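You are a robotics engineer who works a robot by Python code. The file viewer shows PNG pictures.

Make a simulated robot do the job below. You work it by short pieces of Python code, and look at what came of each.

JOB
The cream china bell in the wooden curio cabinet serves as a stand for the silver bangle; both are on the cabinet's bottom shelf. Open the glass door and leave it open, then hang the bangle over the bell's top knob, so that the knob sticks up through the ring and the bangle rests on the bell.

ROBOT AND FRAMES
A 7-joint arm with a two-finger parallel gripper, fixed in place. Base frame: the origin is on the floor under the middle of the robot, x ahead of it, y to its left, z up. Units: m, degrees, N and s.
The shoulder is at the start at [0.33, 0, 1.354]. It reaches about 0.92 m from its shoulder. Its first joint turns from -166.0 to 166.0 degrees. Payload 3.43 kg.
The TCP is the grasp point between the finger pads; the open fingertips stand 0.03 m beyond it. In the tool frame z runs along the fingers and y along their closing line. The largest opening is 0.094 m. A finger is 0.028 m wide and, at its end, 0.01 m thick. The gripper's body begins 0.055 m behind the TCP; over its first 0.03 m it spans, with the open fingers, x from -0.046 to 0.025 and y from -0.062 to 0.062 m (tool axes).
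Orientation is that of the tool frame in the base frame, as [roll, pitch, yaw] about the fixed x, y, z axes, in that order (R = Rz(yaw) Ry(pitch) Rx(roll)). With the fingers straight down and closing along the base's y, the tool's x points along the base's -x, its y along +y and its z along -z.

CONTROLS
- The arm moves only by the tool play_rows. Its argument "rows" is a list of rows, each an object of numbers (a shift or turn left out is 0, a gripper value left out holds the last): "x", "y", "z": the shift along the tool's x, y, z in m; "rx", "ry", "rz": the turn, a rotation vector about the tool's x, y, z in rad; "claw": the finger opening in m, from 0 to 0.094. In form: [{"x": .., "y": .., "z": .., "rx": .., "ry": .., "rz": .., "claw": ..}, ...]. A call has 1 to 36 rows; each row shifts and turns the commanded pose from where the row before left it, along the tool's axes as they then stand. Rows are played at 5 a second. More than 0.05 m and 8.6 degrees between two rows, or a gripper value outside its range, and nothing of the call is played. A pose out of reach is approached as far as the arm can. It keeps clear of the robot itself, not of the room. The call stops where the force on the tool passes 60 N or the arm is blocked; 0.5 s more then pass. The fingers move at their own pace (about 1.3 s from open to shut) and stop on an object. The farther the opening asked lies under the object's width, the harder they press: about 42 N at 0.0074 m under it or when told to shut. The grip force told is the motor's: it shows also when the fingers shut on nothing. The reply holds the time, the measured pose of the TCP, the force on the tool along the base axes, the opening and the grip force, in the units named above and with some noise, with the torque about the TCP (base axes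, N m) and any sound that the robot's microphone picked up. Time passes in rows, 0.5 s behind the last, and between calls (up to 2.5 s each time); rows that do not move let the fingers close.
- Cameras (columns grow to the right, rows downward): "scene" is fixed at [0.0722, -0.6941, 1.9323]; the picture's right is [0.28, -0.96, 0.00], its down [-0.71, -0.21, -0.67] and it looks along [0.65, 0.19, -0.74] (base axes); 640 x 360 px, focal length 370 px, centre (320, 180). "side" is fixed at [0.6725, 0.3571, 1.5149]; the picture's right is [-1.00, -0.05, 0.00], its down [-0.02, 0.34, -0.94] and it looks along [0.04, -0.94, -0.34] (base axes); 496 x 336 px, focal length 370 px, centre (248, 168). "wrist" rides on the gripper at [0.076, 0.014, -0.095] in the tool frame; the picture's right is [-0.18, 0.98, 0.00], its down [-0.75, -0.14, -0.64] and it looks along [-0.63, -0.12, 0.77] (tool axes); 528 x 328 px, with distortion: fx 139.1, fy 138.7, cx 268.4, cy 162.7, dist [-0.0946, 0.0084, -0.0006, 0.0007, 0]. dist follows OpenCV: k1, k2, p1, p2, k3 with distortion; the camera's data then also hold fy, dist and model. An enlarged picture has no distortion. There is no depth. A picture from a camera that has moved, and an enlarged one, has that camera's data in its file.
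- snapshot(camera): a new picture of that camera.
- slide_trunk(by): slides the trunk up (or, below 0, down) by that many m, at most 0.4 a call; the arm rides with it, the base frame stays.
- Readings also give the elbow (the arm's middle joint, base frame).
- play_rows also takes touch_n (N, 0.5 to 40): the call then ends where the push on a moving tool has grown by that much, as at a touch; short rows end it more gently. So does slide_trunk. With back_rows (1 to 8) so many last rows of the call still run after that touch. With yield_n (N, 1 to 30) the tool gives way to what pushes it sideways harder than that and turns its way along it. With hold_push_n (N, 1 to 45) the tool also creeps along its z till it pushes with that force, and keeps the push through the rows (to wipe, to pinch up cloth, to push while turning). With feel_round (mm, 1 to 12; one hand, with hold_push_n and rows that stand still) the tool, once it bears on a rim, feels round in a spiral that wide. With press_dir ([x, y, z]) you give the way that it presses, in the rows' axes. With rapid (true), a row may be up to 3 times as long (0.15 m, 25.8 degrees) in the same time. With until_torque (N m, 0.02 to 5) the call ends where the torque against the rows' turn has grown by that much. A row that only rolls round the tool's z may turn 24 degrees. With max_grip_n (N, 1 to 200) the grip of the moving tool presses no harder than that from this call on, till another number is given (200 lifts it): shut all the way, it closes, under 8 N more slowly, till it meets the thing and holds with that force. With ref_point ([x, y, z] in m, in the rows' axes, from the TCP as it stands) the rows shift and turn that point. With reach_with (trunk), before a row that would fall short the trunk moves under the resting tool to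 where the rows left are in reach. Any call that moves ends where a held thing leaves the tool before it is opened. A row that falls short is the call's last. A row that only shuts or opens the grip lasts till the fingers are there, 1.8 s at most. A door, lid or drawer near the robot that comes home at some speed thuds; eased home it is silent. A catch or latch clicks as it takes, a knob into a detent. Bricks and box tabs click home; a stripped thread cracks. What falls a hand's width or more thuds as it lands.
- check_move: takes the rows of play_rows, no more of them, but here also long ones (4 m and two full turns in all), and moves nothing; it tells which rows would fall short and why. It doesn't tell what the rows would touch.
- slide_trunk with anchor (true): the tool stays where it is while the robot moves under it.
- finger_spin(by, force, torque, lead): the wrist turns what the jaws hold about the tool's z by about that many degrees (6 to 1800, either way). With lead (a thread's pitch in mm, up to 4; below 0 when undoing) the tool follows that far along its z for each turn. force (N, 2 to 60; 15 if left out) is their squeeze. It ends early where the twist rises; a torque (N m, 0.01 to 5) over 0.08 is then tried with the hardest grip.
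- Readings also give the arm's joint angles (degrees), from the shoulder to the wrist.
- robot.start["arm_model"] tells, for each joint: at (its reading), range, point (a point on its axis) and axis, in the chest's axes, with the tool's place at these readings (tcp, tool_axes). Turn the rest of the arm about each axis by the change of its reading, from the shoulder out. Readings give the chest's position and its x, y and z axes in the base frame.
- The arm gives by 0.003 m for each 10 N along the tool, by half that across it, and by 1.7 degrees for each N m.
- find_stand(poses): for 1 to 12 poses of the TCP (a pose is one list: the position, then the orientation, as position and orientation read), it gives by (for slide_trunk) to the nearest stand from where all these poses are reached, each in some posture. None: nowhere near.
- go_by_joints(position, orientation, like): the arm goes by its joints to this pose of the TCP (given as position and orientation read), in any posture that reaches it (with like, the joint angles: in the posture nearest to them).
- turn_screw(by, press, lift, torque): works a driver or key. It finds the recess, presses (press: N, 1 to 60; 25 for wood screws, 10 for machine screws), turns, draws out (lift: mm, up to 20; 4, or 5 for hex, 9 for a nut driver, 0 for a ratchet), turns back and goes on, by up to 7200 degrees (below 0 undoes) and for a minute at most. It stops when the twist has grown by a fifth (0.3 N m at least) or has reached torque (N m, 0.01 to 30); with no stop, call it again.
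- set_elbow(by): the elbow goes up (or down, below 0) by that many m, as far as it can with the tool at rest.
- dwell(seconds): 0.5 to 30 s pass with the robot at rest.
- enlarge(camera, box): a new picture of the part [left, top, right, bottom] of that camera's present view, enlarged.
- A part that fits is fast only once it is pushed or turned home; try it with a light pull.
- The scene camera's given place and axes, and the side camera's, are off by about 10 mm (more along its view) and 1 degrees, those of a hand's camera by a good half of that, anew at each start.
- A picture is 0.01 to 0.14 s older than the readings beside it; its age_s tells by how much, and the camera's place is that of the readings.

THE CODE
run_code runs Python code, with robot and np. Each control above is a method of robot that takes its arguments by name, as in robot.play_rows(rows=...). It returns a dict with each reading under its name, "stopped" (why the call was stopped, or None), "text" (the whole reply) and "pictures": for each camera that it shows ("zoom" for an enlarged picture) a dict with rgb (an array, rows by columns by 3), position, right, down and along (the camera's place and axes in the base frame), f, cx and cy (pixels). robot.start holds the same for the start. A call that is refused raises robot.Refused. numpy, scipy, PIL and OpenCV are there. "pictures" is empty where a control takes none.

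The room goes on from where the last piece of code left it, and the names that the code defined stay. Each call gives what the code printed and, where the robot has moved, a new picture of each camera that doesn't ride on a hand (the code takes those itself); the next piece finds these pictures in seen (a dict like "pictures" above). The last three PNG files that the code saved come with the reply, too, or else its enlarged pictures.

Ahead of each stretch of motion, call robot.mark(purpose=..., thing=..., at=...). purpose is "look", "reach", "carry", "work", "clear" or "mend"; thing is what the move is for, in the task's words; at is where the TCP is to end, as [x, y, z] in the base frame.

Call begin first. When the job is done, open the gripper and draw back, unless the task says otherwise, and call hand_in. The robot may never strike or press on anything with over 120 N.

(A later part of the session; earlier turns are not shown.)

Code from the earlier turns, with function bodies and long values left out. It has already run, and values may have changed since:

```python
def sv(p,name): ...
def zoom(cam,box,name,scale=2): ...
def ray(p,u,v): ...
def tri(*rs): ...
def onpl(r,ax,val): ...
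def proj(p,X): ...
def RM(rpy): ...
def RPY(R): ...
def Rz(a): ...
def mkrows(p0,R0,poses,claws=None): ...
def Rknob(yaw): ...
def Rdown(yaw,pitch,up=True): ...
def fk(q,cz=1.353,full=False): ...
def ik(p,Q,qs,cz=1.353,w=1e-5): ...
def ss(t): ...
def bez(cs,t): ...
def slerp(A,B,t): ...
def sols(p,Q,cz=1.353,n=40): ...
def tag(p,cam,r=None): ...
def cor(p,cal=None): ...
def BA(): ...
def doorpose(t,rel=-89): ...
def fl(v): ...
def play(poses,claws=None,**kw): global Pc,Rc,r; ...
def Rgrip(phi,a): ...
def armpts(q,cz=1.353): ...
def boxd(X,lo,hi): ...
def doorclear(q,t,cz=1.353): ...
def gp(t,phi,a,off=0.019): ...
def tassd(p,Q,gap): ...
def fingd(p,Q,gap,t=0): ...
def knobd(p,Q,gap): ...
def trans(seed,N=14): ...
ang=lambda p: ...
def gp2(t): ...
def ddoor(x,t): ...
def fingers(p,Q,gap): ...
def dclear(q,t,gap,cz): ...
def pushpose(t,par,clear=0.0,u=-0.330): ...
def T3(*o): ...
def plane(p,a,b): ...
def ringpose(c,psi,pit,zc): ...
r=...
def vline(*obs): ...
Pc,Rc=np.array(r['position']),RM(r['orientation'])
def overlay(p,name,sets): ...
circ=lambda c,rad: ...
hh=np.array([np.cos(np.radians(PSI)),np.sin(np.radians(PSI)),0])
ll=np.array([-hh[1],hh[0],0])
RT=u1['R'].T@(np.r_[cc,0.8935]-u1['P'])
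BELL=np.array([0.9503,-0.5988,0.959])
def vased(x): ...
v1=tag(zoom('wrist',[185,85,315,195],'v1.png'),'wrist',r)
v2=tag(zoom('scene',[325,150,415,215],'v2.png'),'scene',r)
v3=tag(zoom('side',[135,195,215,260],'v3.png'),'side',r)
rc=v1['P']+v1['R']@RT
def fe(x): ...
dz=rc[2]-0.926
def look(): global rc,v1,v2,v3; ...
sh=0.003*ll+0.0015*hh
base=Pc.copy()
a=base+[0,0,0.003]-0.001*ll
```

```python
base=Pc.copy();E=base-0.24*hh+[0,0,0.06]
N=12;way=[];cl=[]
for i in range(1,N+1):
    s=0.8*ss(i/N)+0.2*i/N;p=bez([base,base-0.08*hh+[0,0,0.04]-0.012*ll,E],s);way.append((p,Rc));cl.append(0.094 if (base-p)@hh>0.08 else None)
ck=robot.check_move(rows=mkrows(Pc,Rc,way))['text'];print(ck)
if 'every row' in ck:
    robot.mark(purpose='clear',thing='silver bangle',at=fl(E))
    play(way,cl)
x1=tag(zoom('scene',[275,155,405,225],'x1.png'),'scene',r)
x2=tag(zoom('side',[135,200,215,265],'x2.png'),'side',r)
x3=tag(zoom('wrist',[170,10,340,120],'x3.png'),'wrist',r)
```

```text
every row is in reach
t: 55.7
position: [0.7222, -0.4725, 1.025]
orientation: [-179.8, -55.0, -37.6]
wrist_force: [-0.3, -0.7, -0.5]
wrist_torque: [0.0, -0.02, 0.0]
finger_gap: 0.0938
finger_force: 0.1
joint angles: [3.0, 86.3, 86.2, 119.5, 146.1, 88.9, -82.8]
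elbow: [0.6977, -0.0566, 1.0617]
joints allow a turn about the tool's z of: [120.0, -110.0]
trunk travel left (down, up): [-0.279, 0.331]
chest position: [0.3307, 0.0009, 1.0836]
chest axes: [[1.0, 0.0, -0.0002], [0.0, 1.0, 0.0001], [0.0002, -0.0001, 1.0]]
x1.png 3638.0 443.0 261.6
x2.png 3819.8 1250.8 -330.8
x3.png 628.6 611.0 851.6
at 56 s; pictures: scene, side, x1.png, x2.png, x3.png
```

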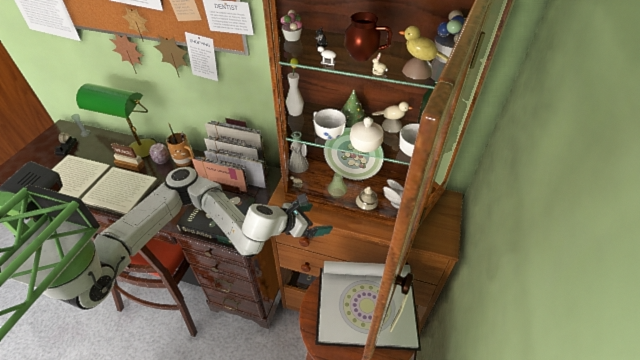

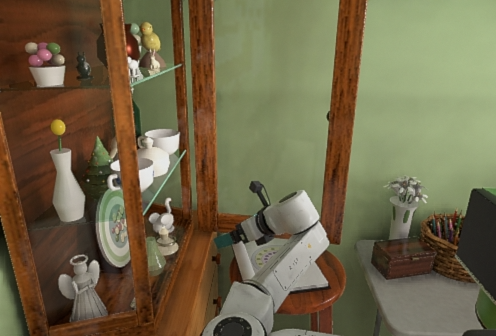

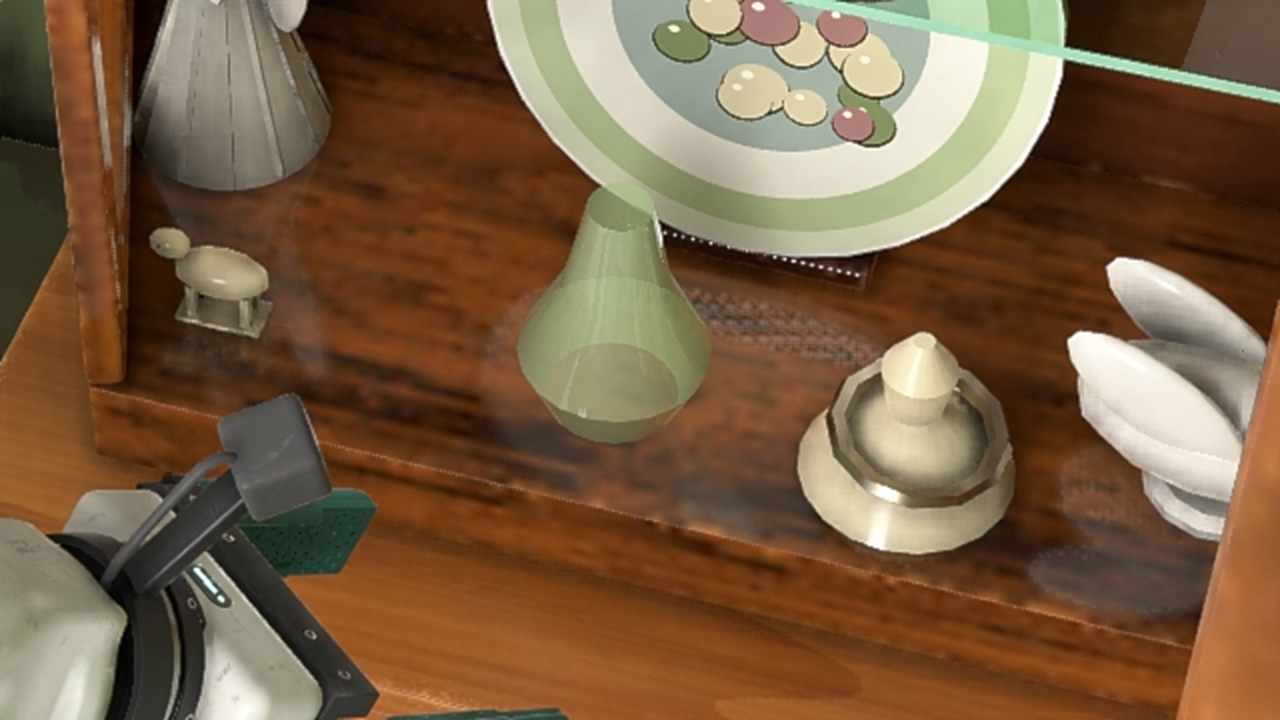

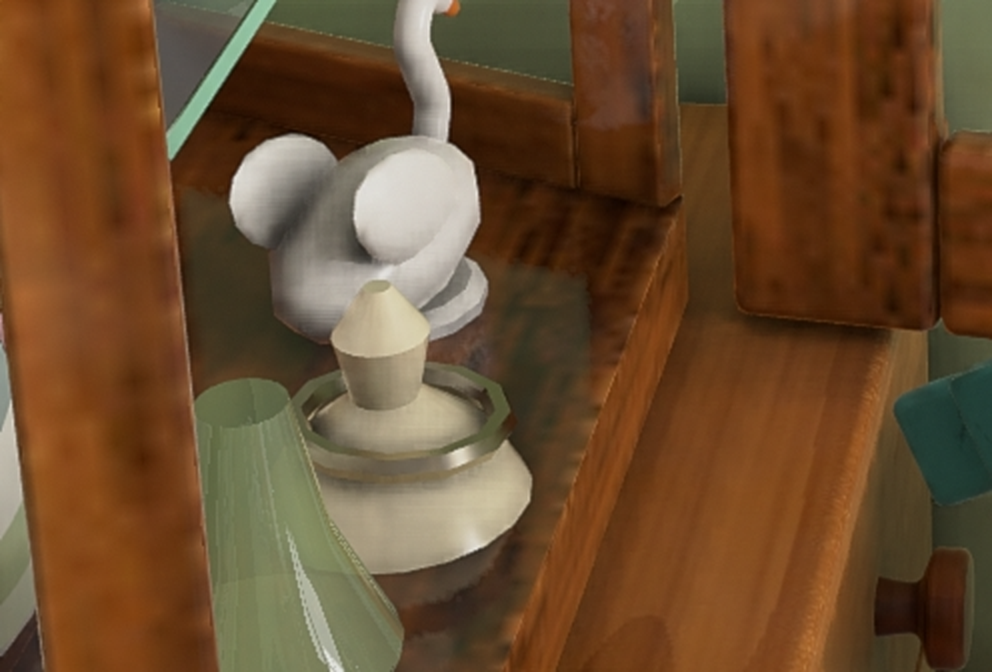

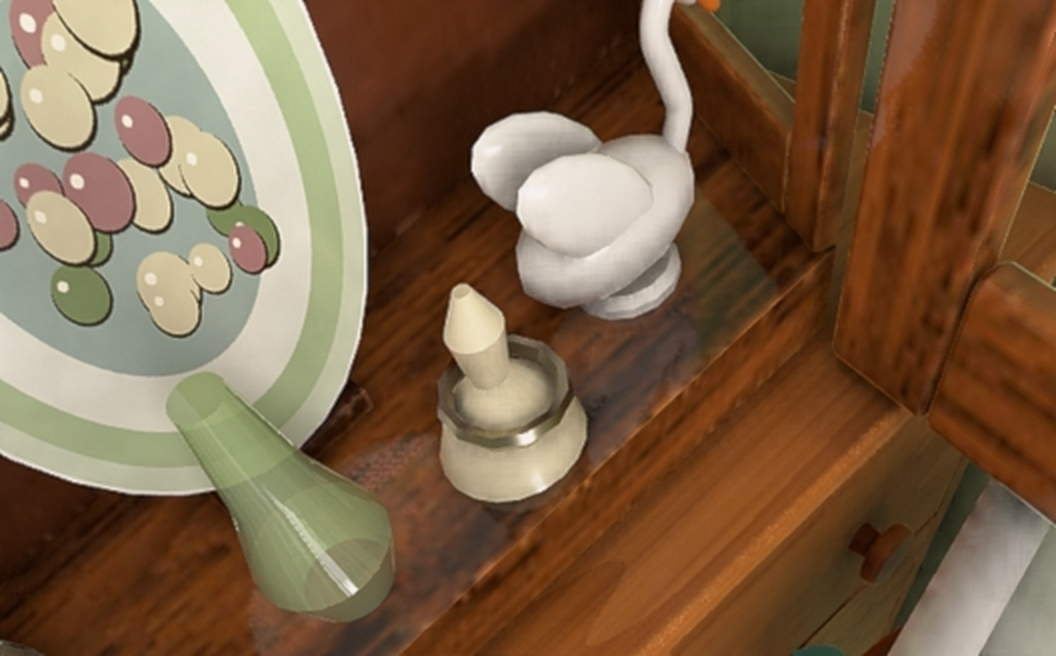

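Request:
hand_in()

```text
Handed in.
```

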